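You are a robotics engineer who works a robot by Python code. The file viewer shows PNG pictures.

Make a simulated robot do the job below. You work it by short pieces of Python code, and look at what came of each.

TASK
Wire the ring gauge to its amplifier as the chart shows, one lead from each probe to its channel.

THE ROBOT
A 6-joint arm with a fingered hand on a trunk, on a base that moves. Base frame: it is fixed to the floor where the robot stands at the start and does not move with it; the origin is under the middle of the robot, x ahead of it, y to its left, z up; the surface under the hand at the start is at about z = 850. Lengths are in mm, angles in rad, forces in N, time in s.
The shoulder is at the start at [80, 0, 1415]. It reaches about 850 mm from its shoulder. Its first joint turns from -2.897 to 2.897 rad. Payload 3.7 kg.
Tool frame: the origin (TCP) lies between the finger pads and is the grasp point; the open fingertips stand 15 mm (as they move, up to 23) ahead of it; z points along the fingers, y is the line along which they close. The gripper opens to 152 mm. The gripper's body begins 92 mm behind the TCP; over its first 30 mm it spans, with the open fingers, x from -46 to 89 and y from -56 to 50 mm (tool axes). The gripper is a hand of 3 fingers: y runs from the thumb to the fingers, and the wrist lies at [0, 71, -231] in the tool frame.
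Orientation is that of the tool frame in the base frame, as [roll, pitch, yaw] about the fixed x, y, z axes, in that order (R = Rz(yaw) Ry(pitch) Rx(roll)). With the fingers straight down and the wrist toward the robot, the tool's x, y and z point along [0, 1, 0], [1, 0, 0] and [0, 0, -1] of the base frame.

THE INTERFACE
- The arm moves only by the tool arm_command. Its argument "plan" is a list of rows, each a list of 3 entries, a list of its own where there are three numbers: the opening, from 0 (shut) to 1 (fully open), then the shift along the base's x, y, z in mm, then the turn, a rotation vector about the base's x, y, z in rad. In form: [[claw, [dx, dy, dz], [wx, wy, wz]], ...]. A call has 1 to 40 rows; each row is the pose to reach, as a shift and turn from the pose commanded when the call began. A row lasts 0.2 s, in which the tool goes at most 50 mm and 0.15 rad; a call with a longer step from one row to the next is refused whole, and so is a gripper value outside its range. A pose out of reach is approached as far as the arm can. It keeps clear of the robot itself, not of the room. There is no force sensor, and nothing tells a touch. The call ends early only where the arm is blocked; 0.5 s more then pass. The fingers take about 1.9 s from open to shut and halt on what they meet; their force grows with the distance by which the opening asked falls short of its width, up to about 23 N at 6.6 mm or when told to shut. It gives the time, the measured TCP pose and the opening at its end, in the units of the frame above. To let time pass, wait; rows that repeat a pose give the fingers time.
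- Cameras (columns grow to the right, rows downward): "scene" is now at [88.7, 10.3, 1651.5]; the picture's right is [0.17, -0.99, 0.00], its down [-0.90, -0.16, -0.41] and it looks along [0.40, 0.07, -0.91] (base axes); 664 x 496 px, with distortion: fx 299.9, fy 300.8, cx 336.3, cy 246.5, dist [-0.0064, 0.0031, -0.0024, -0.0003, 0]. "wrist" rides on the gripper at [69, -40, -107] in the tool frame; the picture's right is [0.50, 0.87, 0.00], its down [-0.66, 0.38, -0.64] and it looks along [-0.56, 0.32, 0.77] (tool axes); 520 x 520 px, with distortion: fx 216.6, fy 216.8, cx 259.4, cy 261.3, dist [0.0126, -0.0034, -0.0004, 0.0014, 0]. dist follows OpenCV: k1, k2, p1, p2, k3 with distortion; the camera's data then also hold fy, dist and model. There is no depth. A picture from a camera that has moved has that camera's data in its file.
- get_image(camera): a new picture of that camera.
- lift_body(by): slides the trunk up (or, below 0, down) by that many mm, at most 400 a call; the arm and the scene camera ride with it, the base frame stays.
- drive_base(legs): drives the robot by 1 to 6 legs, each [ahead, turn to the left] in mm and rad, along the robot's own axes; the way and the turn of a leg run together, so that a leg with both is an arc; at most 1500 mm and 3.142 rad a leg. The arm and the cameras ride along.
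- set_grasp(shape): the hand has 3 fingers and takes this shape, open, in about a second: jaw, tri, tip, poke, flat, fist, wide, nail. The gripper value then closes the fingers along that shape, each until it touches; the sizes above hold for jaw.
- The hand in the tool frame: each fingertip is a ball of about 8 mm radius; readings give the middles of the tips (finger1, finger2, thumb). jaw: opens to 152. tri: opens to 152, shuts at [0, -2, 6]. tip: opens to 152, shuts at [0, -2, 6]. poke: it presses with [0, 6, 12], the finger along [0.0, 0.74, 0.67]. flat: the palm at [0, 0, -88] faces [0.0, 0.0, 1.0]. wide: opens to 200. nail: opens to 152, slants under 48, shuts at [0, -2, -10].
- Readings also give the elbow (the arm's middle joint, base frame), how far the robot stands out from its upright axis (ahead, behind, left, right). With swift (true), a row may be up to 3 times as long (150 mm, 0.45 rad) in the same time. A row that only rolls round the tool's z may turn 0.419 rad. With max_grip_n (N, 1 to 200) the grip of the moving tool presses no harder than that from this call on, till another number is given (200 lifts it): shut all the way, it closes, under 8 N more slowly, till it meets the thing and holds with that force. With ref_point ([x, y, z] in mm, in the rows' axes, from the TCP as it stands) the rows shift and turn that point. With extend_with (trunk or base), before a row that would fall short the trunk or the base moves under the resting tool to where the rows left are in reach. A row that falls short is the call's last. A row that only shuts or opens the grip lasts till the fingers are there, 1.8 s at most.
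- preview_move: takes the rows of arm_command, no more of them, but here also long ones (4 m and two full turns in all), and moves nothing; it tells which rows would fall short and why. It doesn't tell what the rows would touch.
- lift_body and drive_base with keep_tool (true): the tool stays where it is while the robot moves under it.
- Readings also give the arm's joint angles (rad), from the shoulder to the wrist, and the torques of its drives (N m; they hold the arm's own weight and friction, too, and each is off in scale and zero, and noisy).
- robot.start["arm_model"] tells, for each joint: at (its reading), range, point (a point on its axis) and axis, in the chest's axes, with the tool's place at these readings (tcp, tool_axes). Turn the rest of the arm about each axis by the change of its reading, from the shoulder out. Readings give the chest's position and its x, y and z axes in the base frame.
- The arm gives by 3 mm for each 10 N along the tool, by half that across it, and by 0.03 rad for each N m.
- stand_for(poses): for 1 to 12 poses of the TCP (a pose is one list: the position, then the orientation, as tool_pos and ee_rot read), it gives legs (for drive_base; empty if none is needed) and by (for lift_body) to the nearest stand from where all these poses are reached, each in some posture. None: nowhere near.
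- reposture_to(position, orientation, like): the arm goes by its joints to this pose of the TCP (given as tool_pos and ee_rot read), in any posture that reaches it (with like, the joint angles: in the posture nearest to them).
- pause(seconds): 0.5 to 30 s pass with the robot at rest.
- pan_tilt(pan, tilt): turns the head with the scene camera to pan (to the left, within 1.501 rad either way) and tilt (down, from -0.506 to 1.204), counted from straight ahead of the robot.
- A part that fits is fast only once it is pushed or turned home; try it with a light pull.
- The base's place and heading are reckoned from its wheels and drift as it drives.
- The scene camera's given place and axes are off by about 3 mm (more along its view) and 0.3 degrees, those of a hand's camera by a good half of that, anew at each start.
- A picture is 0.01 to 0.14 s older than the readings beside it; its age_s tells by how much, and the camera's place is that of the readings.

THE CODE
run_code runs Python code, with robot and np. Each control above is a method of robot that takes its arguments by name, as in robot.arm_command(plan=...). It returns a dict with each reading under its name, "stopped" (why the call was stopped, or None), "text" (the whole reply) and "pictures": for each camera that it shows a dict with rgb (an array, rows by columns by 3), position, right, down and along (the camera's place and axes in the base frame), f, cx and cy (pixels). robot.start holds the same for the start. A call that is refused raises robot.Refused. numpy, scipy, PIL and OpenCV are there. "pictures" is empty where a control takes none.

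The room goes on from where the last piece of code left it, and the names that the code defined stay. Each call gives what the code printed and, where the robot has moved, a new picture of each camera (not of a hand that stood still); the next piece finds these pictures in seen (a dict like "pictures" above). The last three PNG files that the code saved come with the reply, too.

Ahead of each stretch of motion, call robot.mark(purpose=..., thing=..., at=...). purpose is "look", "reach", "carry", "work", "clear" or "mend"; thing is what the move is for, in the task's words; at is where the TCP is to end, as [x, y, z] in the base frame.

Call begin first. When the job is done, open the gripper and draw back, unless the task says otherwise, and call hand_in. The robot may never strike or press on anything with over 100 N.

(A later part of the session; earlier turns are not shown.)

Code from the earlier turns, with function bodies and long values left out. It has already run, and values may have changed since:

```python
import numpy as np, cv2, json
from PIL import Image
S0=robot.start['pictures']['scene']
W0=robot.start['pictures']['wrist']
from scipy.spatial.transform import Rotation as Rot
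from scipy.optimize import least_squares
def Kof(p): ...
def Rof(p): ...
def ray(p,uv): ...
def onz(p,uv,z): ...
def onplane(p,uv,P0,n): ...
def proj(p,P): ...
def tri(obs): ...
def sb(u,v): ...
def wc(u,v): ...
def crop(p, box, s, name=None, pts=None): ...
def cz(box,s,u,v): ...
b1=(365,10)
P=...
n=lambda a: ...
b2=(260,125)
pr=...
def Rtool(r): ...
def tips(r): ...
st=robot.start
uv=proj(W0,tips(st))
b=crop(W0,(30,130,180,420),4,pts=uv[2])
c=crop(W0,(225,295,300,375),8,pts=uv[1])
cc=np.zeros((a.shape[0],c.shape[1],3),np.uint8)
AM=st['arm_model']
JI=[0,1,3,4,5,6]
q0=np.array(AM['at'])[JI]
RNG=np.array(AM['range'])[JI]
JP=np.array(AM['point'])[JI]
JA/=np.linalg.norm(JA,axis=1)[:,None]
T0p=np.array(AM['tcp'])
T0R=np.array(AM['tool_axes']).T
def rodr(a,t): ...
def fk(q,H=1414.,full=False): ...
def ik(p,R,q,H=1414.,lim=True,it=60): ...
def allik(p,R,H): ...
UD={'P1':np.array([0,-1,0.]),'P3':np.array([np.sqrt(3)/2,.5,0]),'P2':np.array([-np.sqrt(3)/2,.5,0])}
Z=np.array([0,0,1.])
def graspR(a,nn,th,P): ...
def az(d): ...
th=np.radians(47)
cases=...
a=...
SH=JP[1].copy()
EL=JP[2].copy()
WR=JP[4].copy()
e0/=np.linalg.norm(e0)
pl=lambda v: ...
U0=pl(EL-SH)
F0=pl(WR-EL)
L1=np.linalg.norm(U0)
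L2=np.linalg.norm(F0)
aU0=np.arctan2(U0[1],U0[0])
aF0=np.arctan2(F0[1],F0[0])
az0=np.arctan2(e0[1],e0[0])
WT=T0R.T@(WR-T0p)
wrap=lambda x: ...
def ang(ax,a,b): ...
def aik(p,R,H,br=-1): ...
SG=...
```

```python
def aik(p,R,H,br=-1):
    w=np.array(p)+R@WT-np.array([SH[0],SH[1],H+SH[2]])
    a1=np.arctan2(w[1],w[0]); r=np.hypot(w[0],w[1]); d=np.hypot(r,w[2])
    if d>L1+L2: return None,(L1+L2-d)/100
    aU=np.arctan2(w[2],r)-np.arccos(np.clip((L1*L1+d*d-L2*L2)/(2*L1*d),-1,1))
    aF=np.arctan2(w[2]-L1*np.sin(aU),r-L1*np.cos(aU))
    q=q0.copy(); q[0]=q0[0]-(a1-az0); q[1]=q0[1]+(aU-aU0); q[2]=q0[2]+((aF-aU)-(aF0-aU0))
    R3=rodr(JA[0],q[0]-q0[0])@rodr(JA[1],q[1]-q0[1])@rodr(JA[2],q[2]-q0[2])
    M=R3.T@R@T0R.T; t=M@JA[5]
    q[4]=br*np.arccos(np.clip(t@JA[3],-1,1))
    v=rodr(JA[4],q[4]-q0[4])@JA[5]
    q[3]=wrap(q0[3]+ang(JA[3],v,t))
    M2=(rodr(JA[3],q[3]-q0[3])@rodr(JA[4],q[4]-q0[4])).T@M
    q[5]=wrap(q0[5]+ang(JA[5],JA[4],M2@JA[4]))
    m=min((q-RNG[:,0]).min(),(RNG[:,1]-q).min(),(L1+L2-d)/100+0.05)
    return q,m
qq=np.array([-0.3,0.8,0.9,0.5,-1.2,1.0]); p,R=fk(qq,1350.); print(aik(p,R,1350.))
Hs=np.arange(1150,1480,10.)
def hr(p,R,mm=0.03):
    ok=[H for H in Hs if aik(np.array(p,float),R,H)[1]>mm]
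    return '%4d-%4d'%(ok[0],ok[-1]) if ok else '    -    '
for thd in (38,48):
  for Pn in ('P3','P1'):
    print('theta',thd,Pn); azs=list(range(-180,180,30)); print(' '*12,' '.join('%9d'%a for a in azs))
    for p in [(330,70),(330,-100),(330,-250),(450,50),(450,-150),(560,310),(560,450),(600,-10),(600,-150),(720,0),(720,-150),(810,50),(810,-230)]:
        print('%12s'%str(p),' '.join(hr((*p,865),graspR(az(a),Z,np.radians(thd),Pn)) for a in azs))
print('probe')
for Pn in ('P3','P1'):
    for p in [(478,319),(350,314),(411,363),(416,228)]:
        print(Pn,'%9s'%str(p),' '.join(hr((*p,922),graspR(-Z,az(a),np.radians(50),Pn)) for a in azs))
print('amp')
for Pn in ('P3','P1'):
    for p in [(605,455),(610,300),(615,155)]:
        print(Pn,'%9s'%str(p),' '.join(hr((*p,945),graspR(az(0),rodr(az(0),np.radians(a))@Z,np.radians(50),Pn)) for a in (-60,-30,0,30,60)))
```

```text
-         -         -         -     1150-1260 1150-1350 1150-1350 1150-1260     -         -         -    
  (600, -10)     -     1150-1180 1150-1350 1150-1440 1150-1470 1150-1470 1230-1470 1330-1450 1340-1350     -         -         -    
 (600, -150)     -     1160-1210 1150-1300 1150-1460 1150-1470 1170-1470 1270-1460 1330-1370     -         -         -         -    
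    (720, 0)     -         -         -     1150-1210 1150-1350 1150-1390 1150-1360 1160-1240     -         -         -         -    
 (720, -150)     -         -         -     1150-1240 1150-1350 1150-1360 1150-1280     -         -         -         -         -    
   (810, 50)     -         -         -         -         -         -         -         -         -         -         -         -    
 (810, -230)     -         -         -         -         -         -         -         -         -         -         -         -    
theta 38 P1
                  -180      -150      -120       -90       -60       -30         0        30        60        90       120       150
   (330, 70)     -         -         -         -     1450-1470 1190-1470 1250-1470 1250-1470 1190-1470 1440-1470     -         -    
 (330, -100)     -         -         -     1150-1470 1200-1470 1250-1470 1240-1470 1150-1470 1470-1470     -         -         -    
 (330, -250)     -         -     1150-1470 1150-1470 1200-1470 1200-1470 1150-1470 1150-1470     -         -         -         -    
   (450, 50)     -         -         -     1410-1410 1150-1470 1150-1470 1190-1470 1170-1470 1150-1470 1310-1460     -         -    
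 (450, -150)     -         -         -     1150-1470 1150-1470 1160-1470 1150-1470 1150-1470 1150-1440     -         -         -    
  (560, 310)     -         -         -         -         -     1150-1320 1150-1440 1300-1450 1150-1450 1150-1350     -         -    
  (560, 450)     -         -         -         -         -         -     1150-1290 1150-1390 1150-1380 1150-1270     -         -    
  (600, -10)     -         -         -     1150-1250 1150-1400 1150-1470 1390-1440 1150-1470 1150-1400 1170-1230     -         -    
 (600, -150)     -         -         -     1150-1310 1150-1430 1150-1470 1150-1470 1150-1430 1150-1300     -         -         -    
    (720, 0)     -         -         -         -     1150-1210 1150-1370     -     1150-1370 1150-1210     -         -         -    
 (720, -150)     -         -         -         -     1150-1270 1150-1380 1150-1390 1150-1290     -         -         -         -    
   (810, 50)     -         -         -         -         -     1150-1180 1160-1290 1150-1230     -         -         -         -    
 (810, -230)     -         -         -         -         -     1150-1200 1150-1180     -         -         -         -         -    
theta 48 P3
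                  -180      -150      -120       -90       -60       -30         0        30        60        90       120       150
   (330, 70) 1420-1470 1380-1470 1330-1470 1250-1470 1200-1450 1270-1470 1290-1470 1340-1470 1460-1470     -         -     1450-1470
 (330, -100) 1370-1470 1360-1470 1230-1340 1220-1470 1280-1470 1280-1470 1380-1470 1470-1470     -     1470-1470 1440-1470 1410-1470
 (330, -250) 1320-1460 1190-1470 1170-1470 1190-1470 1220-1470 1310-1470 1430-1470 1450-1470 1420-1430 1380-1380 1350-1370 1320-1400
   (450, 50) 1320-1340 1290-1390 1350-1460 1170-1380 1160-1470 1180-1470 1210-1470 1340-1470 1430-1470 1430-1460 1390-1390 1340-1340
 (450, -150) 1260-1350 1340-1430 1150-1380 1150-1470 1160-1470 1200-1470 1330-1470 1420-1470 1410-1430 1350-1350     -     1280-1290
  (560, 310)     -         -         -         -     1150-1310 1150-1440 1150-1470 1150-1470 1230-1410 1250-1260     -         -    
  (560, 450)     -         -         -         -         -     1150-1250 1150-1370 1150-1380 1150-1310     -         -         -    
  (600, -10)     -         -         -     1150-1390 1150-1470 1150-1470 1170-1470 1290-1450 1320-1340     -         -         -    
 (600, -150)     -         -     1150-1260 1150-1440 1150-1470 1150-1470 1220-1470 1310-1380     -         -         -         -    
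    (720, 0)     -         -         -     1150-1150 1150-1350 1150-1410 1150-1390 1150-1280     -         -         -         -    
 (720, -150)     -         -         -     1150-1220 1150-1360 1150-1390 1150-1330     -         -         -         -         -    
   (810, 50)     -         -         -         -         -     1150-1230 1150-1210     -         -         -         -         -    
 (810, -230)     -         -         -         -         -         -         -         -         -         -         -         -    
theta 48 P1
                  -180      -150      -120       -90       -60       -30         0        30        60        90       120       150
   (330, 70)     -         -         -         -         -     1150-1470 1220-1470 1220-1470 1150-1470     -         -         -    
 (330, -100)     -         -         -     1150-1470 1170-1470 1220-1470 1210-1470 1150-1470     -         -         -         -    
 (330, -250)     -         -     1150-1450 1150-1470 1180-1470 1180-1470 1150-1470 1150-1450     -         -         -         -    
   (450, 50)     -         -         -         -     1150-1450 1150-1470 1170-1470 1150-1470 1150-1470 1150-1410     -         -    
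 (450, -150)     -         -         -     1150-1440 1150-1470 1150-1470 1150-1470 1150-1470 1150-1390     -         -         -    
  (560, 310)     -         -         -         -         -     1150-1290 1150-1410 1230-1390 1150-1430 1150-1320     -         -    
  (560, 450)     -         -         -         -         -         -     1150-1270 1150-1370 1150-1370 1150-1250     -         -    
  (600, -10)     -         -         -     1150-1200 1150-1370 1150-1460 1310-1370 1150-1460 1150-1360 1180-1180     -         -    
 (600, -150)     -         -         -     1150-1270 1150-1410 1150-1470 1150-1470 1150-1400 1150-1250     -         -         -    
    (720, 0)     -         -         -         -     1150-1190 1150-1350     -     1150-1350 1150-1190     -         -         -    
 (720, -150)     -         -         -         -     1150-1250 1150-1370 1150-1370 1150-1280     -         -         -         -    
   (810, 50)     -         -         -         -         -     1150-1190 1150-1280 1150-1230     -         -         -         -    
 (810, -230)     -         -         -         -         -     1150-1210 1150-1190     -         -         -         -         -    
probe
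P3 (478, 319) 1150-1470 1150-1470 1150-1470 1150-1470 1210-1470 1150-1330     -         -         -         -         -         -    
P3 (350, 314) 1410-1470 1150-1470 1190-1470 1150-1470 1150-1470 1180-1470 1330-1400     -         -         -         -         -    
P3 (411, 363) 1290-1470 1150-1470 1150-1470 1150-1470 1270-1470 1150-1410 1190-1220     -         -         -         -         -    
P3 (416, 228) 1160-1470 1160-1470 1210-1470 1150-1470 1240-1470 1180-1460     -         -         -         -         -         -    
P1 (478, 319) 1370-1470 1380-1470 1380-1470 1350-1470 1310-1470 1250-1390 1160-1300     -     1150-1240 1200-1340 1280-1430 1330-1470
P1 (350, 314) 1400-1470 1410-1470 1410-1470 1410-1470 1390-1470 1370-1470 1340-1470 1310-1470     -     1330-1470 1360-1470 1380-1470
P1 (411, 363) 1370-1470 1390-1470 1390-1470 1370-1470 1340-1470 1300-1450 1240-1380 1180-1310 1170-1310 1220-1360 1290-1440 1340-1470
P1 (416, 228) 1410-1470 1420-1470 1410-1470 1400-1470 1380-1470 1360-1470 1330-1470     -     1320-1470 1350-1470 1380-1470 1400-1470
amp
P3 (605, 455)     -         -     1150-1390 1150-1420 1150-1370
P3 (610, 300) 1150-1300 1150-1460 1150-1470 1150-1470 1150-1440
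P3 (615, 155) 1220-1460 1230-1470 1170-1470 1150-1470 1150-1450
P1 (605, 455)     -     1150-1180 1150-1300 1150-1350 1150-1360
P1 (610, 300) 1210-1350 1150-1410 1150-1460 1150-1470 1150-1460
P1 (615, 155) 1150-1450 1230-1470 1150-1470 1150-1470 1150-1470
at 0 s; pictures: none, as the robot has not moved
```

```python
print('amp top',[onz(S0,sb(*v),990) for v in [(540,260),(585,50),(415,32),(52,195)]])
print('chart top',[onplane(S0,cz((0,90),4,*v),(0,459,0),np.array([0,1.,0])) for v in [(668,298),(777,708)]])
print('basket',[onz(S0,sb(*v),900) for v in [(718,118),(1095,165)]])
BOX={'amp':((622,128,840),(830,488,995)),'chart':((285,450,840),(400,900,1130)),'wall':((-500,-900,0),(2000,-325,2500)),
     'table':((255,-330,700),(900,920,852)),'gauge':((295,180,840),(530,415,902)),'basket':((870,-290,840),(1100,50,920))}
def boxd(P,b):
    lo,hi=np.array(b[0]),np.array(b[1]); d=np.maximum(np.maximum(lo-P,P-hi),0); return np.linalg.norm(d,axis=-1)
FD=np.array([[np.sqrt(3)/2,.5,0],[-np.sqrt(3)/2,.5,0],[0,-1,0]])
def spheres(p,R,q,H,g):
    rho=8+76*g; S=[]
    for d in FD:
        S+=[(d*rho+[0,0,6],8,'tip'),(d*(rho*.75+22)+[0,0,-35],12,'fing'),(d*(rho*.4+28)+[0,0,-65],13,'fing')]
    S+=[([0,0,-115],52,'palm'),([69,-40,-115],22,'cam'),([0,10,-160],42,'flange'),([0,45,-200],42,'wrist'),([0,71,-231],48,'wrist')]
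    out=[(p+R@np.array(c,float),r,n) for c,r,n in S]
    if q is not None:
        _,_,pts,axs=fk(q,H,True)
        for t in (0,.33,.66): out.append((pts[3]+(pts[4]-pts[3])*t,50,'fore'))
        out.append((pts[2],65,'elbow'))
    return out
def clear(p,R,q,H,g,skip=('tip',)):
    S=[s for s in spheres(p,R,q,H,g) if s[2] not in skip]; C=np.array([s[0] for s in S]); r=np.array([s[1] for s in S]); o={}
    for k,b in BOX.items():
        d=boxd(C,b)-r; i=d.argmin(); o[k]=(round(float(d[i])),S[i][2])
    return o
class St: pass
G=St(); G.p=np.array(st['tool_pos'],float); G.R=Rtool(st); G.g=1.0; G.r=st; G.H=st['chest position'][2]
LOG=[('start',st,st['pictures'])]
def jq(r): return np.array(r['joint angles'])[JI]
def smooth(s): return s*s*(3-2*s)
def resample(poses,vmax=40,wmax=0.13,ease=True):
    # poses: dense list of (p,R,g); gives rows with eased speed
    c=[0]
    for a,b in zip(poses[:-1],poses[1:]):
        c.append(c[-1]+max(np.linalg.norm(b[0]-a[0])/vmax,np.linalg.norm(Rot.from_matrix(b[1]@a[1].T).as_rotvec())/wmax,abs(b[2]-a[2])/0.1,1e-6))
    c=np.array(c); T=c[-1]
    for N in range(max(1,int(np.ceil(T))),400):
        w=np.ones(N)
        if ease and N>=4: w[0]=.5;w[-1]=.35;w[-2]=.75
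        if T/w.sum()<=1.0001: break
    s=np.cumsum(w)/w.sum()*T; out=[]
    for x in s:
        i=min(max(np.searchsorted(c,x),1),len(c)-1); f=np.clip((x-c[i-1])/(c[i]-c[i-1]),0,1); a,b=poses[i-1],poses[i]
        out.append((a[0]+(b[0]-a[0])*f,Rot.from_rotvec(Rot.from_matrix(b[1]@a[1].T).as_rotvec()*f).as_matrix()@a[1],a[2]+(b[2]-a[2])*f))
    return out
def lin(A,B,n=20):
    rv=Rot.from_matrix(B[1]@A[1].T).as_rotvec()
    return [(A[0]+(B[0]-A[0])*t,Rot.from_rotvec(rv*t).as_matrix()@A[1],A[2]+(B[2]-A[2])*t) for t in np.linspace(0,1,n+1)]
def cur(): return (G.p.copy(),G.R.copy(),G.g)
def check(rows,H=None,verbose=True):
    H=G.H if H is None else H; worst={}; mm=9; qs=[]
    for i,(p,R,g) in enumerate(rows):
        q,m=aik(p,R,H); mm=min(mm,m); qs.append(q)
        for k,v in clear(p,R,q,H,g).items():
            if k not in worst or v[0]<worst[k][0]: worst[k]=(v[0],v[1],i)
    dq=max([np.abs(a-b).max() for a,b in zip(qs[:-1],qs[1:]) if a is not None and b is not None]+[0])
    if verbose: print('rows',len(rows),'margin %.2f'%mm,'max dq %.2f'%dq,'q end',qs[-1],{k:v for k,v in worst.items() if v[0]<60})
    return mm,dq,worst
def toplan(rows): return [[float(np.clip(g,0,1)),(p-G.p).tolist(),Rot.from_matrix(R@G.R.T).as_rotvec().tolist()] for p,R,g in rows]
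def run(rows,tag='',**kw):
    for i in range(0,len(rows),40):
        ch=rows[i:i+40]
        r=robot.arm_command(plan=toplan(ch),**kw)
        G.p,G.R,G.g=ch[-1][0].copy(),ch[-1][1].copy(),ch[-1][2]; G.r=r; G.H=r['chest position'][2]
        if r['stopped']: print('STOPPED',r['stopped'],r['text']); break
    print(tag,'t',r['clock'],'pos',np.array(r['tool_pos']),'err',np.array(r['tool_pos'])-G.p,'rot err',np.degrees(Rot.from_matrix(Rtool(r)@G.R.T).as_rotvec()),'gap',r['finger_gap'],'H',G.H,'q',jq(r))
    return r
def jpath(B,H=None,n=40,blend=1.0,qa=None,A=None):
    # orientation follows joint interpolation, position a blend of that and the straight line
    H=G.H if H is None else H; A=cur() if A is None else A
    qa,_=aik(A[0],A[1],H) if qa is None else (qa,0); qb,m=aik(B[0],B[1],H); out=[]
    pa,Ra=fk(qa,H)
    for t in np.linspace(0,1,n+1):
        p,R=fk(qa+(qb-qa)*t,H); p=p+(A[0]-pa)*(1-t); R=Rot.from_rotvec(Rot.from_matrix(A[1]@Ra.T).as_rotvec()*(1-t)).as_matrix()@R
        out.append((blend*p+(1-blend)*(A[0]+(B[0]-A[0])*t),R,A[2]+(B[2]-A[2])*t))
    return out
TH=np.radians(46)
RX=graspR(az(-90),Z,TH,'P3')
B=(np.array([590,40,1040.]),RX,0.25)
dense=jpath(B,qa=q0)
for d in dense[::5]: print(d[0],d[1][:,2])
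rows=resample(dense); check(rows)
for H in (1414,1340,1300): print(H,aik(np.array([599,-12,866.]),RX,H), clear(np.array([599,-12,866.]),RX,aik(np.array([599,-12,866.]),RX,H)[0],H,.2))
```

```text
amp top [array([650.01, 140.17, 990.  ]), array([855.6 , 143.84, 990.  ]), array([852.17, 276.74, 990.  ]), array([647.98, 496.64, 990.  ])]
chart top [array([ 458.16,  459.  , 1113.83]), array([309.94, 459.  , 850.95])]
basket [array([900.68,  37.73, 900.  ]), array([ 901.97, -276.59,  900.  ])]
[ 522.5  294.8 1065. ] [-0. -0. -1.]
[ 564.17  254.5  1046.01] [ 0.14 -0.2  -0.97]
[ 595.28  213.4  1037.58] [ 0.23 -0.39 -0.89]
[ 614.35  173.83 1036.13] [ 0.26 -0.55 -0.79]
[ 621.85  137.68 1037.99] [ 0.23 -0.68 -0.7 ]
[ 619.9   106.15 1040.2 ] [ 0.16 -0.75 -0.64]
[ 611.68   79.67 1041.08] [ 0.08 -0.78 -0.62]
[ 600.7    57.9  1040.54] [ 0.02 -0.77 -0.64]
[ 589.95   39.88 1040.01] [ 0.   -0.72 -0.69]
rows 23 margin -0.15 max dq 0.10 q end [-0.38  0.63  1.34 -0.54 -1.5   2.66] {'amp': (12, 'fing', 13)}
1414 (array([-0.28,  0.67,  0.58, -0.67, -0.84,  3.  ]), np.float64(0.001724524872573241)) {'amp': (1, 'flange'), 'chart': (296, 'fore'), 'wall': (299, 'fing'), 'table': (12, 'fing'), 'gauge': (84, 'palm'), 'basket': (187, 'cam')}
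1340 (array([-0.28,  0.57,  1.07, -0.53, -1.16,  2.74]), np.float64(0.25812903888349226)) {'amp': (1, 'flange'), 'chart': (296, 'fore'), 'wall': (299, 'fing'), 'table': (12, 'fing'), 'gauge': (84, 'palm'), 'basket': (187, 'cam')}
1300 (array([-0.28,  0.57,  1.22, -0.51, -1.29,  2.66]), np.float64(0.33798243046160525)) {'amp': (1, 'flange'), 'chart': (296, 'fore'), 'wall': (299, 'fing'), 'table': (12, 'fing'), 'gauge': (84, 'palm'), 'basket': (187, 'cam')}
at 0 s; pictures: none, as the robot has not moved
```

```python
BOX['amp']=((622,128,840),(850,488,1008))
B=(np.array([565,30,1065.]),RX,0.22)
dense=jpath(B,qa=q0)
dense=[(p+np.array([-15,0,25])*np.sin(np.pi*i/40),R,g) for i,(p,R,g) in enumerate(dense)]
rows=resample(dense); check(rows)
print([np.round(aik(p,R,1414)[1],2) for p,R,g in rows])
print(robot.preview_move(plan=toplan(rows))['text'])
```

```text
rows 23 margin -0.18 max dq 0.10 q end [-0.38  0.57  1.54 -0.54 -1.63  2.59] {'amp': (43, 'fing', 13)}
[np.float64(-0.18), np.float64(-0.15), np.float64(-0.13), np.float64(-0.11), np.float64(-0.09), np.float64(-0.07), np.float64(-0.05), np.float64(-0.03), np.float64(-0.01), np.float64(0.01), np.float64(0.04), np.float64(0.07), np.float64(0.09), np.float64(0.12), np.float64(0.15), np.float64(0.19), np.float64(0.22), np.float64(0.25), np.float64(0.28), np.float64(0.31), np.float64(0.35), np.float64(0.37), np.float64(0.38)]
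would fall short: row 4, 5, 6, 7, 8, 9, 10, 11, 12, 13, 14, 15, 16, 17, 18, 19, 20, 21, 22, 23 (row 4: joint 3 at its end (1 is at the shoulder); short by 19.0 mm and 0.122 rad; another posture of the arm reaches the last pose; with extend_with the robot looks for a place from which the rows are in reach)
fingertips at the last pose, as now bent (base frame): [[565.0, -33.0, 1122.0], [492.0, 55.0, 1031.0], [638.0, 54.0, 1031.0]]
at 0 s; pictures: scene, wrist
```

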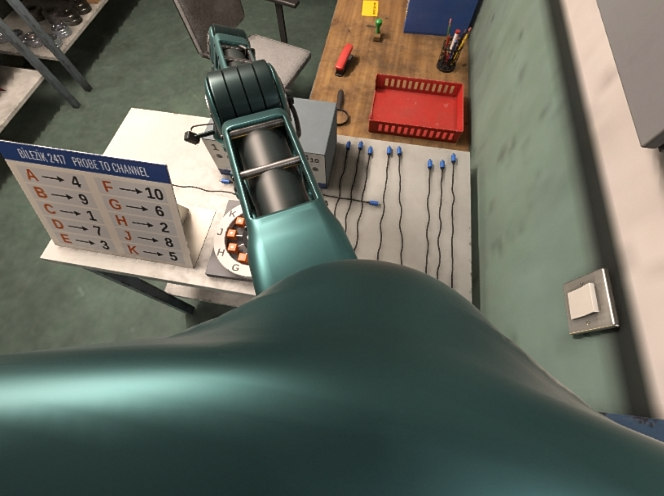

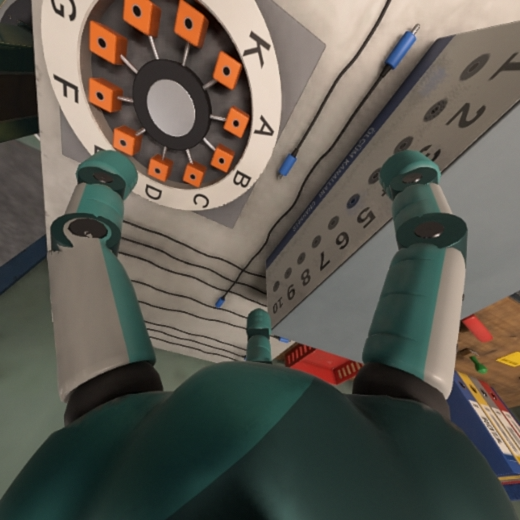

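```python
def jcheck(qa,qb,H,g):
    worst={}
    for t in np.linspace(0,1,31):
        q=qa+(qb-qa)*t; p,R=fk(q,H)
        for k,v in clear(p,R,q,H,g,skip=()).items():
            if k not in worst or v[0]<worst[k][0]: worst[k]=(v[0],v[1],round(t,2))
    return worst
for pe in [(565,30,1065),(540,40,1100),(520,60,1100),(500,60,1080),(530,30,1120)]:
    qb,m=aik(np.array(pe,float),RX,1414); print(pe,qb,m,jcheck(q0,qb,1414,1.0))
```

```text
(565, 30, 1065) [-0.38  0.57  1.54 -0.54 -1.63  2.59] 0.381815492452646 {'amp': (-8, 'tip', np.float64(0.67)), 'chart': (108, 'cam', np.float64(0.0)), 'wall': (284, 'tip', np.float64(1.0)), 'table': (125, 'tip', np.float64(0.5)), 'gauge': (87, 'tip', np.float64(0.33)), 'basket': (232, 'tip', np.float64(0.5))}
(540, 40, 1100) [-0.43  0.57  1.69 -0.57 -1.77  2.54] 0.23473009812413648 {'amp': (3, 'tip', np.float64(0.63)), 'chart': (108, 'cam', np.float64(0.0)), 'wall': (294, 'tip', np.float64(1.0)), 'table': (145, 'tip', np.float64(0.4)), 'gauge': (100, 'tip', np.float64(0.3)), 'basket': (252, 'tip', np.float64(0.5))}
(520, 60, 1100) [-0.49  0.55  1.73 -0.6  -1.82  2.57] 0.19086414884962632 {'amp': (14, 'tip', np.float64(0.67)), 'chart': (108, 'cam', np.float64(0.0)), 'wall': (314, 'tip', np.float64(1.0)), 'table': (145, 'tip', np.float64(0.4)), 'gauge': (99, 'tip', np.float64(0.33)), 'basket': (264, 'tip', np.float64(0.47))}
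(500, 60, 1080) [-0.51  0.47  1.78 -0.61 -1.81  2.6 ] 0.200312732507127 {'amp': (21, 'tip', np.float64(0.17)), 'chart': (108, 'cam', np.float64(0.0)), 'wall': (314, 'tip', np.float64(1.0)), 'table': (132, 'tip', np.float64(0.47)), 'gauge': (88, 'tip', np.float64(0.37)), 'basket': (262, 'tip', np.float64(0.5))}
(530, 30, 1120) [-0.42  0.57  1.78 -0.58 -1.84  2.48] 0.1632329973757698 {'amp': (13, 'tip', np.float64(0.57)), 'chart': (108, 'cam', np.float64(0.0)), 'wall': (284, 'tip', np.float64(1.0)), 'table': (154, 'tip', np.float64(0.37)), 'gauge': (107, 'tip', np.float64(0.3)), 'basket': (258, 'tip', np.float64(0.47))}
at 0 s; pictures: none, as the robot has not moved
```

```python
import pickle
def note(tag,r,pics=None):
    pics=pics if pics is not None else r['pictures']
    LOG.append((tag,{k:v for k,v in r.items() if k!='pictures'},pics)); return len(LOG)-1
def setcmd(r,p=None,R=None):
    G.p=np.array(r['tool_pos'] if p is None else p,float); G.R=Rtool(r) if R is None else R.copy(); G.r=r; G.H=r['chest position'][2]
def eul(R): return Rot.from_matrix(R).as_euler('xyz').tolist()
def q7(q): return [float(x) for x in (q[0],q[1],0,q[2],q[3],q[4],q[5])]
robot.mark(purpose='reach',thing='right plug of the lead lying across the others',at=[599,-12,866])
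p1,R1=fk(q0+np.array([0.03,0,0,-0.03,0.12,0.08]),G.H)
rows=lin(cur(),(p1,R1,0.22),7)[1:]
print(p1, robot.preview_move(plan=toplan(rows))['text'])
r=run(rows,'close'); note('closed',r); print(r['fingertips'],r['pictures'].keys())
pe=np.array([560,30,1050.]); qb,m=aik(pe,RX,G.H); print(jcheck(jq(r),qb,G.H,0.22))
```

```text
[ 558.34  280.39 1058.38] every row is in reach
fingertips at the last pose, as now bent (base frame): [[610.0, 347.0, 1057.0], [591.0, 202.0, 1059.0], [477.0, 291.0, 1043.0]]
close t 1.9 pos [ 558.4  279.1 1058. ] err [ 0.06 -1.29 -0.38] rot err [ 0.07 -0.11  0.29] gap 50.6 H 1413.9 q [-0.49  1.35  0.05  0.33 -1.89  0.65]
[[25.3, 15.7, 7.1], [-26.2, 14.5, 7.1], [0.2, -40.1, 7.1]] dict_keys([])
{'amp': (2, 'tip', np.float64(0.4)), 'chart': (130, 'cam', np.float64(0.0)), 'wall': (325, 'tip', np.float64(1.0)), 'table': (158, 'tip', np.float64(0.33)), 'gauge': (127, 'tip', np.float64(0.13)), 'basket': (253, 'tip', np.float64(0.5))}
at 2 s; pictures: scene, wrist
```

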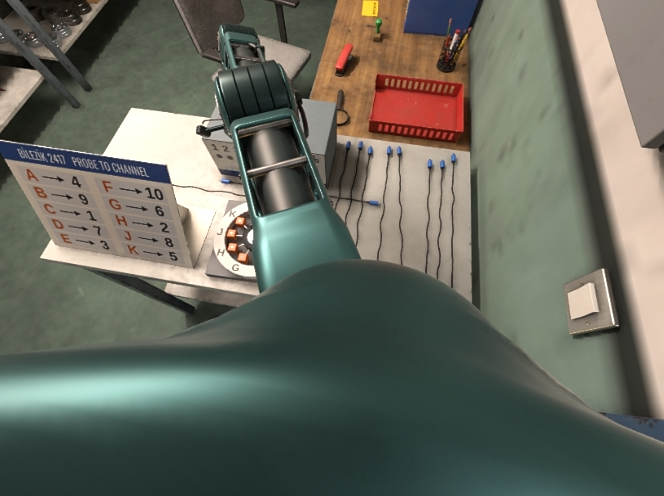

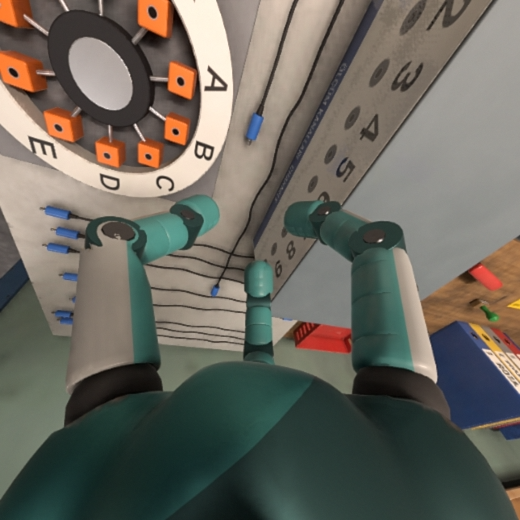

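```python
r=robot.get_image(camera='wrist'); print(r['text'], r.keys())
W1=r['pictures']['wrist']; S1=seen['scene']
LOG[-1]=('closed',LOG[-1][1],{'wrist':W1,'scene':S1})
r2=robot.preview_move(plan=[[0.22,[0,0,0],[0,0,0]]]); print(r2['text'])
crop(W1,(60,170,460,400),3.5,'a.png')
```

```text
taken dict_keys(['stopped', 'text', 'taken', 'pictures'])
every row is in reach
fingertips at the last pose, as now bent (base frame): [[575.0, 300.0, 1054.0], [569.0, 256.0, 1055.0], [530.0, 284.0, 1050.0]]
at 2 s; pictures: scene, wrist, a.png
```

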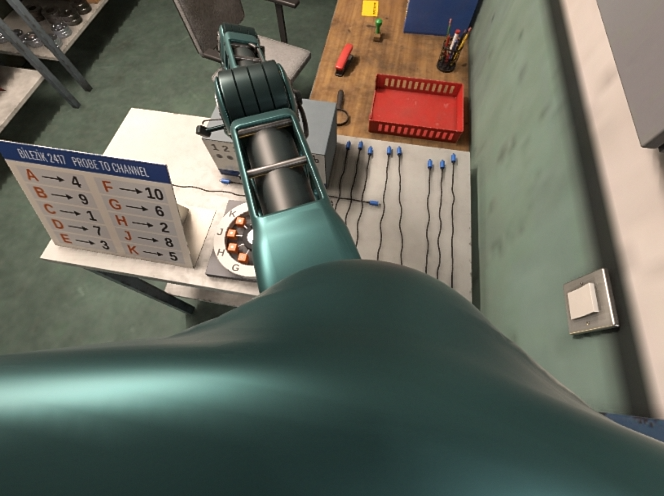

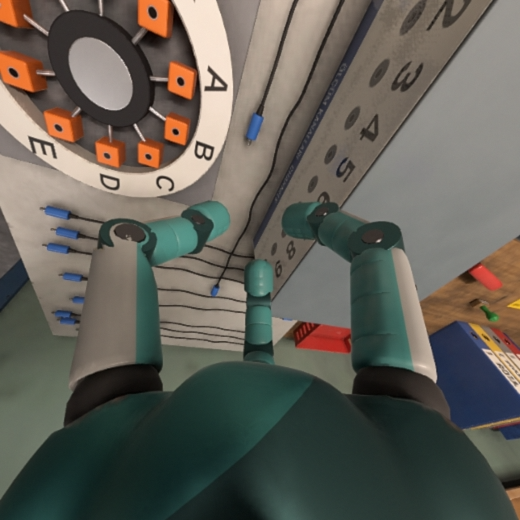

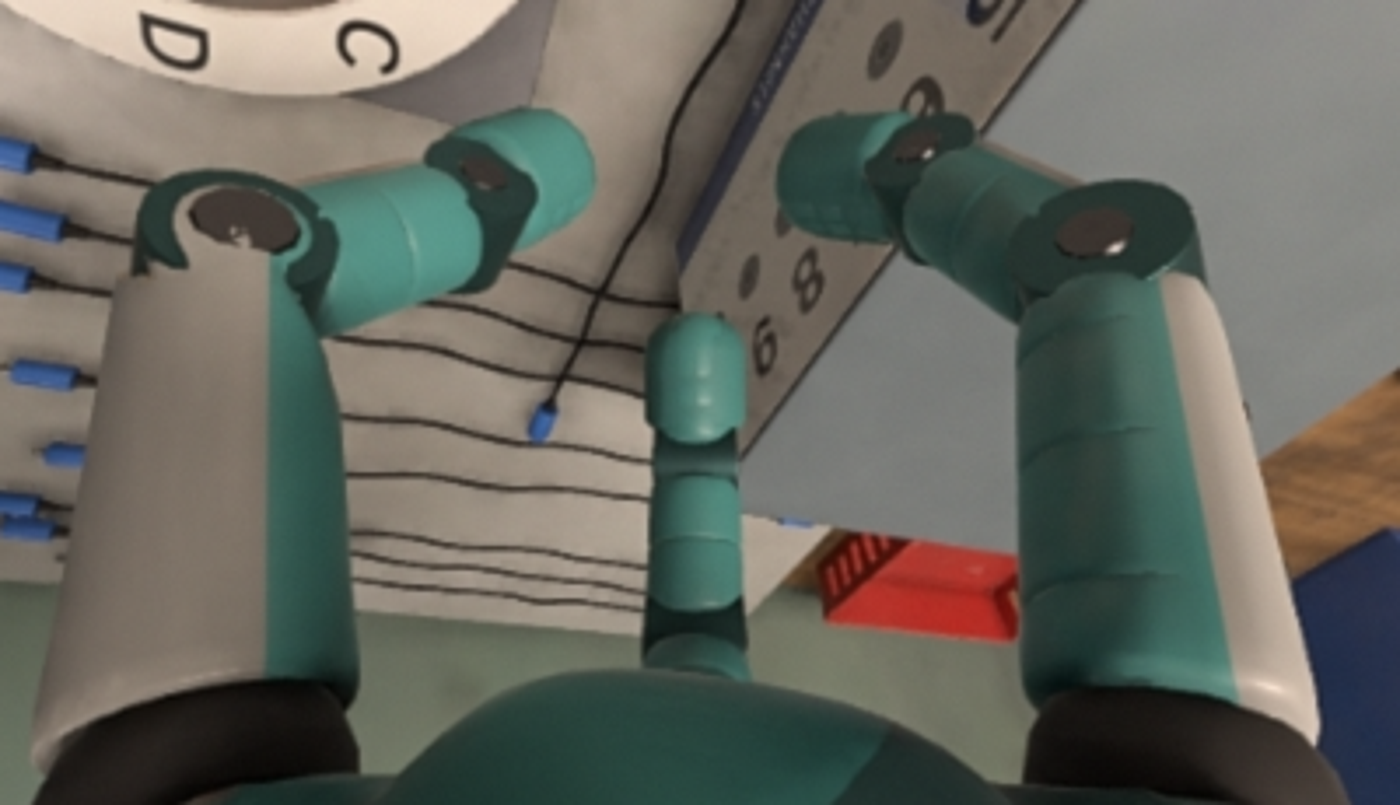

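```python
Rt=Rtool(st); pt=np.array(st['tool_pos'])
CAMP=Rt.T@(W0['position']-pt); CAMR=Rt.T@Rof(W0); print(CAMP,CAMR.T)
WT_=dict(W0); WT_.update(position=CAMP,right=CAMR[:,0],down=CAMR[:,1],along=CAMR[:,2])
n1=np.array([.5,-np.sqrt(3)/2,0])
def f1(uv,off):
    P=onplane(WT_,uv,n1*off,n1); return np.array([P@FD[0],P[2]])
bx=(60,170)
for off in (8,10,12):
    print(off,'closed: mid',f1(cz(bx,3.5,1093,234),off),'distal',f1(cz(bx,3.5,917,147),off),' open: mid',f1((340+(1557-1200)/4,130+400/4),off),'distal',f1((340+(1490-1200)/4,130+190/4),off))
print('outline',[f1(cz(bx,3.5,*v),0) for v in [(778,180),(800,130),(850,113),(800,228),(880,242),(1200,240),(1020,340),(1020,680),(1320,720)]])
tp=(np.array([[575.0, 300.0, 1054.0], [569.0, 256.0, 1055.0], [530.0, 284.0, 1050.0]])-G.p)@G.R; print(tp)
crop(W1,(60,170,460,400),3.5,'a.png',pts=proj(WT_,tp))
```

```text
[  68.7   -40.67 -106.42] [[ 0.5   0.87 -0.  ]
 [-0.66  0.38 -0.64]
 [-0.56  0.32  0.77]]
8 closed: mid [ 53.26 -36.79] distal [40.77 -4.28]  open: mid [ 68.5  -44.51] distal [ 79.76 -11.29]
10 closed: mid [ 52.8  -39.05] distal [40.71 -7.6 ]  open: mid [ 67.55 -46.52] distal [ 78.44 -14.38]
12 closed: mid [ 52.35 -41.31] distal [ 40.66 -10.92]  open: mid [ 66.59 -48.53] distal [ 77.12 -17.47]
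outline [array([16.26, 19.96]), array([22.43, 34.39]), array([32.63, 31.09]), array([18.75,  1.64]), array([ 30.54, -11.28]), array([ 63.62, -35.43]), array([ 42.18, -40.12]), array([ 30.27, -76.68]), array([ 48.71, -83.59])]
[[ 21.68  13.43   5.54]
 [-22.74  13.2    5.33]
 [  0.06 -29.34   5.08]]
at 2 s; pictures: a.png
```

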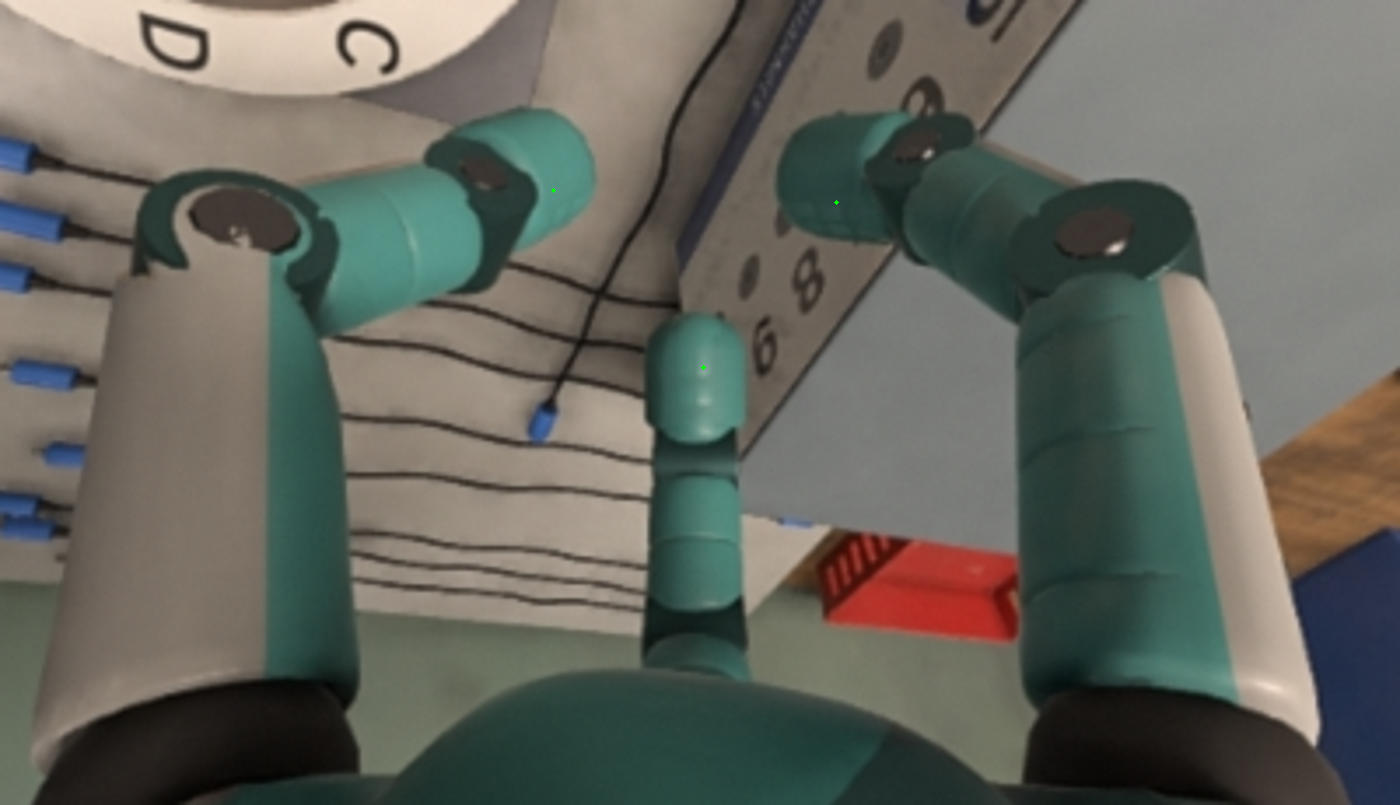

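```python
def spheres(p,R,q,H,g):
    rho=8+78*g; S=[]
    for d in FD:
        S+=[(d*rho+[0,0,6],8,'tip'),(d*np.interp(rho,[8,25.5,84],[25,40.7,78.4])+[0,0,-8],9,'knuck'),(d*np.interp(rho,[8,25.5,84],[43,53,67.5])+[0,0,-39],12,'fing'),(d*45+[0,0,-70],13,'fing')]
    S+=[([0,0,-115],52,'palm'),([69,-40,-115],22,'cam'),([0,10,-160],42,'flange'),([0,45,-200],42,'wrist'),([0,71,-231],48,'wrist')]
    out=[(p+R@np.array(c,float),r,n) for c,r,n in S]
    if q is not None:
        _,_,pts,axs=fk(q,H,True)
        for t in (0,.33,.66): out.append((pts[3]+(pts[4]-pts[3])*t,50,'fore'))
        out.append((pts[2],65,'elbow'))
    return out
best=None
for pe in [(520,50,1090),(510,40,1080),(500,40,1080),(520,20,1100)]:
    qb,m=aik(np.array(pe,float),RX,G.H); w=jcheck(jq(G.r),qb,G.H,0.22); print(pe,qb,m,w['amp'])
pe=np.array([510,40,1080.]); qb,m=aik(pe,RX,G.H)
if jcheck(jq(G.r),qb,G.H,0.22)['amp'][0]>15:
    r=robot.reposture_to(position=pe.tolist(),orientation=eul(RX),like=q7(qb)); print(r['text']); setcmd(r,pe,RX)
```

```text
(520, 50, 1090) [-0.47  0.52  1.74 -0.59 -1.79  2.56] 0.2161610807434331 (20, 'tip', np.float64(0.33))
(510, 40, 1080) [-0.46  0.47  1.79 -0.59 -1.78  2.56] 0.2229048915809031 (15, 'tip', np.float64(0.33))
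(500, 40, 1080) [-0.47  0.45  1.83 -0.59 -1.8   2.56] 0.20316056207790556 (15, 'tip', np.float64(0.37))
(520, 20, 1100) [-0.4   0.51  1.81 -0.57 -1.81  2.49] 0.19374115240445855 (20, 'tip', np.float64(0.3))
at 2 s; pictures: none, as the robot has not moved
```

```python
pe=np.array([520,40,1095.]); qb,m=aik(pe,RX,G.H)
r=robot.reposture_to(position=pe.tolist(),orientation=eul(RX),like=q7(qb)); print(r['text']); setcmd(r,pe,RX)
def snap(tag,cams=('wrist','scene')):
    pics={c:robot.get_image(camera=c)['pictures'][c] for c in cams}
    i=note(tag,G.r,pics); return pics
pp=snap('above XR'); W2,S2=pp['wrist'],pp['scene']
crop(S2,(170,100,480,310),4,'a.png')
```

```text
clock: 5.6
tool_pos: [520.4, 40.2, 1095.0]
ee_rot: [2.67, -0.673, -0.879]
finger_gap: 34.5
shape: jaw
fingertips: [[22.3, 13.1, 6.1], [-22.4, 12.4, 7.5], [0.0, -25.9, 5.6]]
joint angles: [-0.447, 0.515, 0.0, 1.775, -0.583, -1.799, 2.536]
joint torques: [1.78, 10.76, 2.1, 3.81, -0.47, 0.63, 0.08]
elbow: [257.0, 86.7, 1136.7]
trunk travel left (down, up): [-775.0, 65.0]
robot x, y, heading: [0.0, 0.1, -0.003]
stands out: [617.0, 268.0, 304.0, 304.0]
chest position: [0.4, -0.1, 1413.7]
chest axes: [[1.0, 0.0, -0.0002], [0.0, 1.0, -0.0001], [0.0002, 0.0001, 1.0]]
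head pan, tilt: [0.171, 1.15]
at 6 s; pictures: scene, wrist, a.png
```

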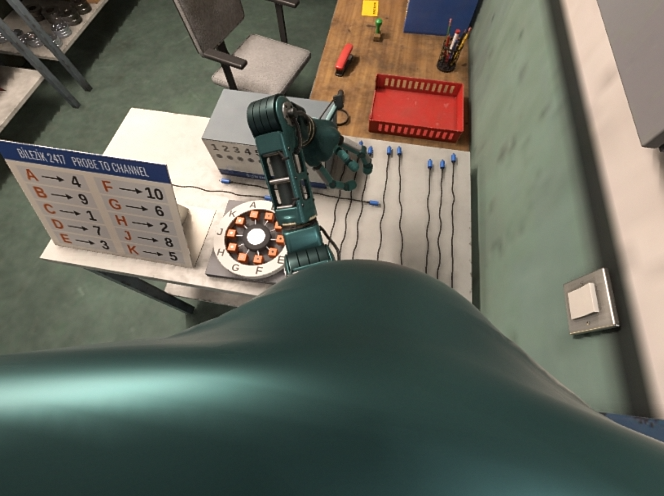

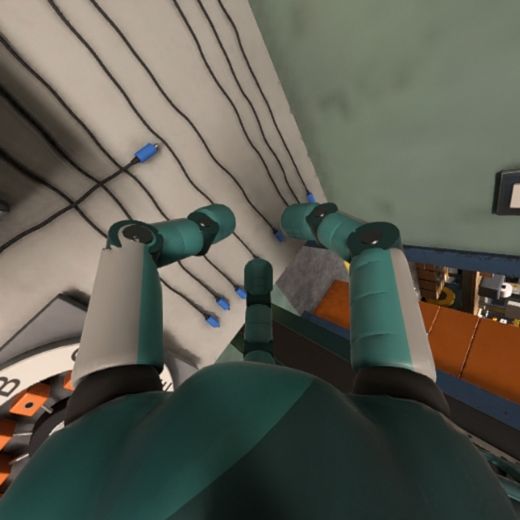

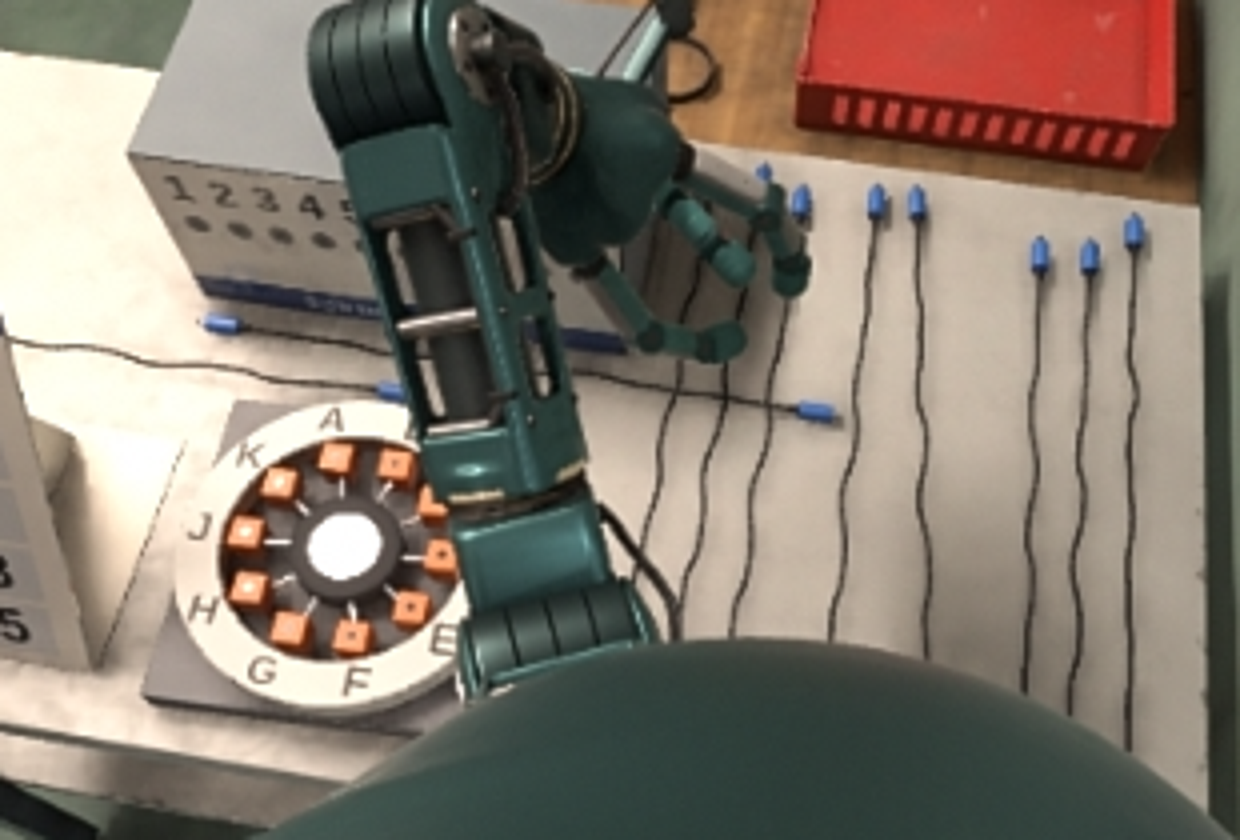

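```python
from scipy import ndimage as ndi
def blue(p):
    a=p['rgb'].astype(float); return a[...,2]-0.75*a[...,1]-0.25*a[...,0]
def undist(p,uv): return cv2.undistortPoints(np.array(uv,float).reshape(-1,1,2),Kof(p),np.array(p['dist'],float))[:,0,:]
def blobs(p,thr=28,amin=12):
    b=blue(p); a=p['rgb'].astype(float); lab,n=ndi.label((b>thr)&(a[...,2]>a[...,0]+25)); out=[]
    for i in range(1,n+1):
        m=lab==i
        if m.sum()>=amin:
            v,u=np.nonzero(m); out.append(dict(uv=np.array([u.mean(),v.mean()]),area=int(m.sum()),mask=m))
    return out
def contour(p,m,n=60):
    # sub-pixel outline of a blue blob: half-way level between inside and outside along each normal
    b=blue(p); S=4
    v,u=np.nonzero(m); u0,u1,v0,v1=max(u.min()-6,0),u.max()+7,max(v.min()-6,0),v.max()+7
    sm=ndi.gaussian_filter(m.astype(float),1.0)[v0:v1,u0:u1]
    big=cv2.resize(sm,None,fx=S,fy=S,interpolation=cv2.INTER_CUBIC)
    cs,_=cv2.findContours((big>0.5).astype(np.uint8),cv2.RETR_EXTERNAL,cv2.CHAIN_APPROX_NONE)
    c=max(cs,key=len)[:,0,:].astype(float); c=(c+.5)/S-.5+[u0,v0]
    c=ndi.gaussian_filter1d(c,3,axis=0,mode='wrap'); t=np.roll(c,-3,0)-np.roll(c,3,0); t/=np.linalg.norm(t,axis=1)[:,None]+1e-9
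    nr=np.c_[t[:,1],-t[:,0]]
    if ((c-c.mean(0))*nr).sum()<0: nr=-nr
    c,nr=c[::4],nr[::4]; s=np.linspace(-3,3,25); pts=[];outc=[];nn=[]
    for a,d in zip(c,nr):
        xy=a+s[:,None]*d; pr=ndi.map_coordinates(b,[xy[:,1],xy[:,0]],order=1,mode='nearest')
        hi=pr[:8].max(); lo=pr[-6:].mean()
        if hi-lo<15: continue
        lv=(hi+lo)/2; k=[j for j in range(24) if pr[j]>=lv>pr[j+1]]
        if not k: continue
        j=k[-1]; x=s[j]+(pr[j]-lv)/(pr[j]-pr[j+1])*(s[1]-s[0]); pts.append(a+x*d); nn.append(d)
        o=a+(x+2.5)*d; outc.append([ndi.map_coordinates(p['rgb'][...,ch].astype(float),[[o[1]],[o[0]]],order=1,mode='nearest')[0] for ch in range(3)])
    return np.array(pts),np.array(outc),np.array(nn)
PL,PR=26.,6.5
_ph=np.linspace(0,2*np.pi,48,endpoint=False); _dn=np.array([np.cos(np.linspace(0,2*np.pi,240,endpoint=False)),np.sin(np.linspace(0,2*np.pi,240,endpoint=False))])
def cylpts(c,a,L=None,r=None):
    L=PL if L is None else L; r=PR if r is None else r
    e1=np.cross(a,[0.3,0.5,0.81]); e1/=np.linalg.norm(e1); e2=np.cross(a,e1)
    ring=r*(np.outer(np.cos(_ph),e1)+np.outer(np.sin(_ph),e2)); return np.vstack([c+a*L/2+ring,c-a*L/2+ring])
def sdist(p,npts,c,a,L=None,r=None):
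    Q=(cylpts(c,a,L,r)-p['position'])@Rof(p); q=Q[:,:2]/Q[:,2:]
    h=q[cv2.convexHull(q.astype(np.float32),returnPoints=False)[:,0]]
    e=np.roll(h,-1,0)-h; nn=np.c_[e[:,1],-e[:,0]]; nn/=np.linalg.norm(nn,axis=1)[:,None]+1e-12
    if ((h-h.mean(0))*nn).sum()<0: nn=-nn
    return ((npts@nn.T)-(h*nn).sum(1)).max(1)*p['f']
def nearblob(p,P,maxd=25):
    uv=proj(p,P); B=blobs(p); b=min(B,key=lambda b:np.linalg.norm(b['uv']-uv))
    return b if np.linalg.norm(b['uv']-uv)<maxd else None
def fit_table(views,P,azd,z=None,dims=False):
    D=[]
    for p in views:
        b=nearblob(p,P)
        if b is None: continue
        c,oc,_=contour(p,b['mask']); D.append((p,undist(p,c)))
    def f(x):
        c=np.array([x[0],x[1],x[3] if z is None else z]); L,r=(x[4],x[5]) if dims else (None,None)
        return np.concatenate([sdist(p,n,c,az(x[2]),L,r) for p,n in D])
    s=least_squares(f,[P[0],P[1],azd,P[2],PL,PR],loss='soft_l1',f_scale=0.3,diff_step=None,x_scale=1.0)
    return s.x,np.sqrt(np.mean(s.fun**2)),len(D)
print('XR',fit_table([W0,W1,W2],(599,-18,856),-90,dims=True))
print('XR',fit_table([W2,S2],(599,-18,856),-90,dims=True))
print('Y',fit_table([W0,W1],(560,303,856),-90,dims=True))
print('XL',fit_table([W0,S2],(597,454,856),90,dims=True))
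for nm,p in (('W1',W1),('W2',W2)):
    print(nm,[(onz(p,b['uv'],858)[:2],b['area']) for b in blobs(p) if b['area']<600])
```

```text
XR (array([600.45, -21.53, -90.38, 850.05,  24.3 ,   6.32]), np.float64(0.6600688968114197), 3)
XR (array([599.95, -16.69, -90.26, 865.04,  23.19,   6.08]), np.float64(0.1792399097925316), 2)
Y (array([568.06, 297.16, -89.37, 823.28,  27.13,   6.86]), np.float64(0.18603165963948637), 2)
XL (array([586.57, 446.26,  89.63, 885.14,  21.18,   5.69]), np.float64(0.17702527262474144), 2)
W1 [(array([562.77, 303.97]), 266), (array([336.99,  95.91]), 193), (array([344.  ,  59.83]), 160), (array([326.59,  20.91]), 141), (array([338. , -49.8]), 104), (array([598.86, -16.98]), 46), (array([ 339.99, -124.08]), 51), (array([ 307.45, -200.76]), 150), (array([1690.7 , -113.42]), 16), (array([ 7173.26, -2649.86]), 163)]
W2 [(array([600.29, -18.62]), 233), (array([ 345.62, -256.46]), 46), (array([ 344.87, -127.38]), 16), (array([327.61,  16.42]), 77), (array([345.49,  55.48]), 88), (array([338.15,  91.46]), 89)]
at 6 s; pictures: none, as the robot has not moved
```

```python
for tag,r,pics in LOG:
    w=pics['wrist']; Rt=Rtool(r); 
    print(tag,Rt.T@(w['position']-np.array(r['tool_pos'])),np.degrees(Rot.from_matrix((Rt.T@Rof(w))@CAMR.T).as_rotvec()), w['position'],pics['scene']['position'],pics['scene']['along'])
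    p,R=fk(jq(r),r['chest position'][2]); print('   fk',p-np.array(r['tool_pos']),np.degrees(Rot.from_matrix(R@Rt.T).as_rotvec()))
w=robot.get_image(camera='wrist')['pictures']['wrist']; print(w['position']-W2['position'],w['along']-W2['along'],np.abs(w['rgb'].astype(float)-W2['rgb']).mean())
crop(W2,(0,100,330,420),3.5,'a.png'); crop(W1,(0,0,480,340),2.6,'b.png')
```

```text
start [  68.7   -40.67 -106.42] [0. 0. 0.] [ 482.2  363.6 1171.5] [  88.7   10.3 1651.5] [ 0.4   0.07 -0.91]
   fk [ 0.47 -0.61  0.08] [ 0.04 -0.08 -0.03]
closed [  70.66  -38.29 -107.25] [ 0.11 -0.1  -0.01] [ 517.4  357.2 1158.9] [  88.9   10.3 1651.5] [ 0.4   0.07 -0.91]
   fk [ 0.33  0.96 -0.2 ] [-0.05  0.11 -0.01]
above XR [  68.    -39.86 -106.62] [ 0.01  0.05 -0.07] [ 588.4   89.7 1197.5] [  88.9   10.3 1650.9] [ 0.4   0.07 -0.91]
   fk [-0.44 -0.42 -0.35] [-0.1  -0.07  0.02]
[0. 0. 0.] [0. 0. 0.] 2.514733727810651
at 6 s; pictures: a.png, b.png
```

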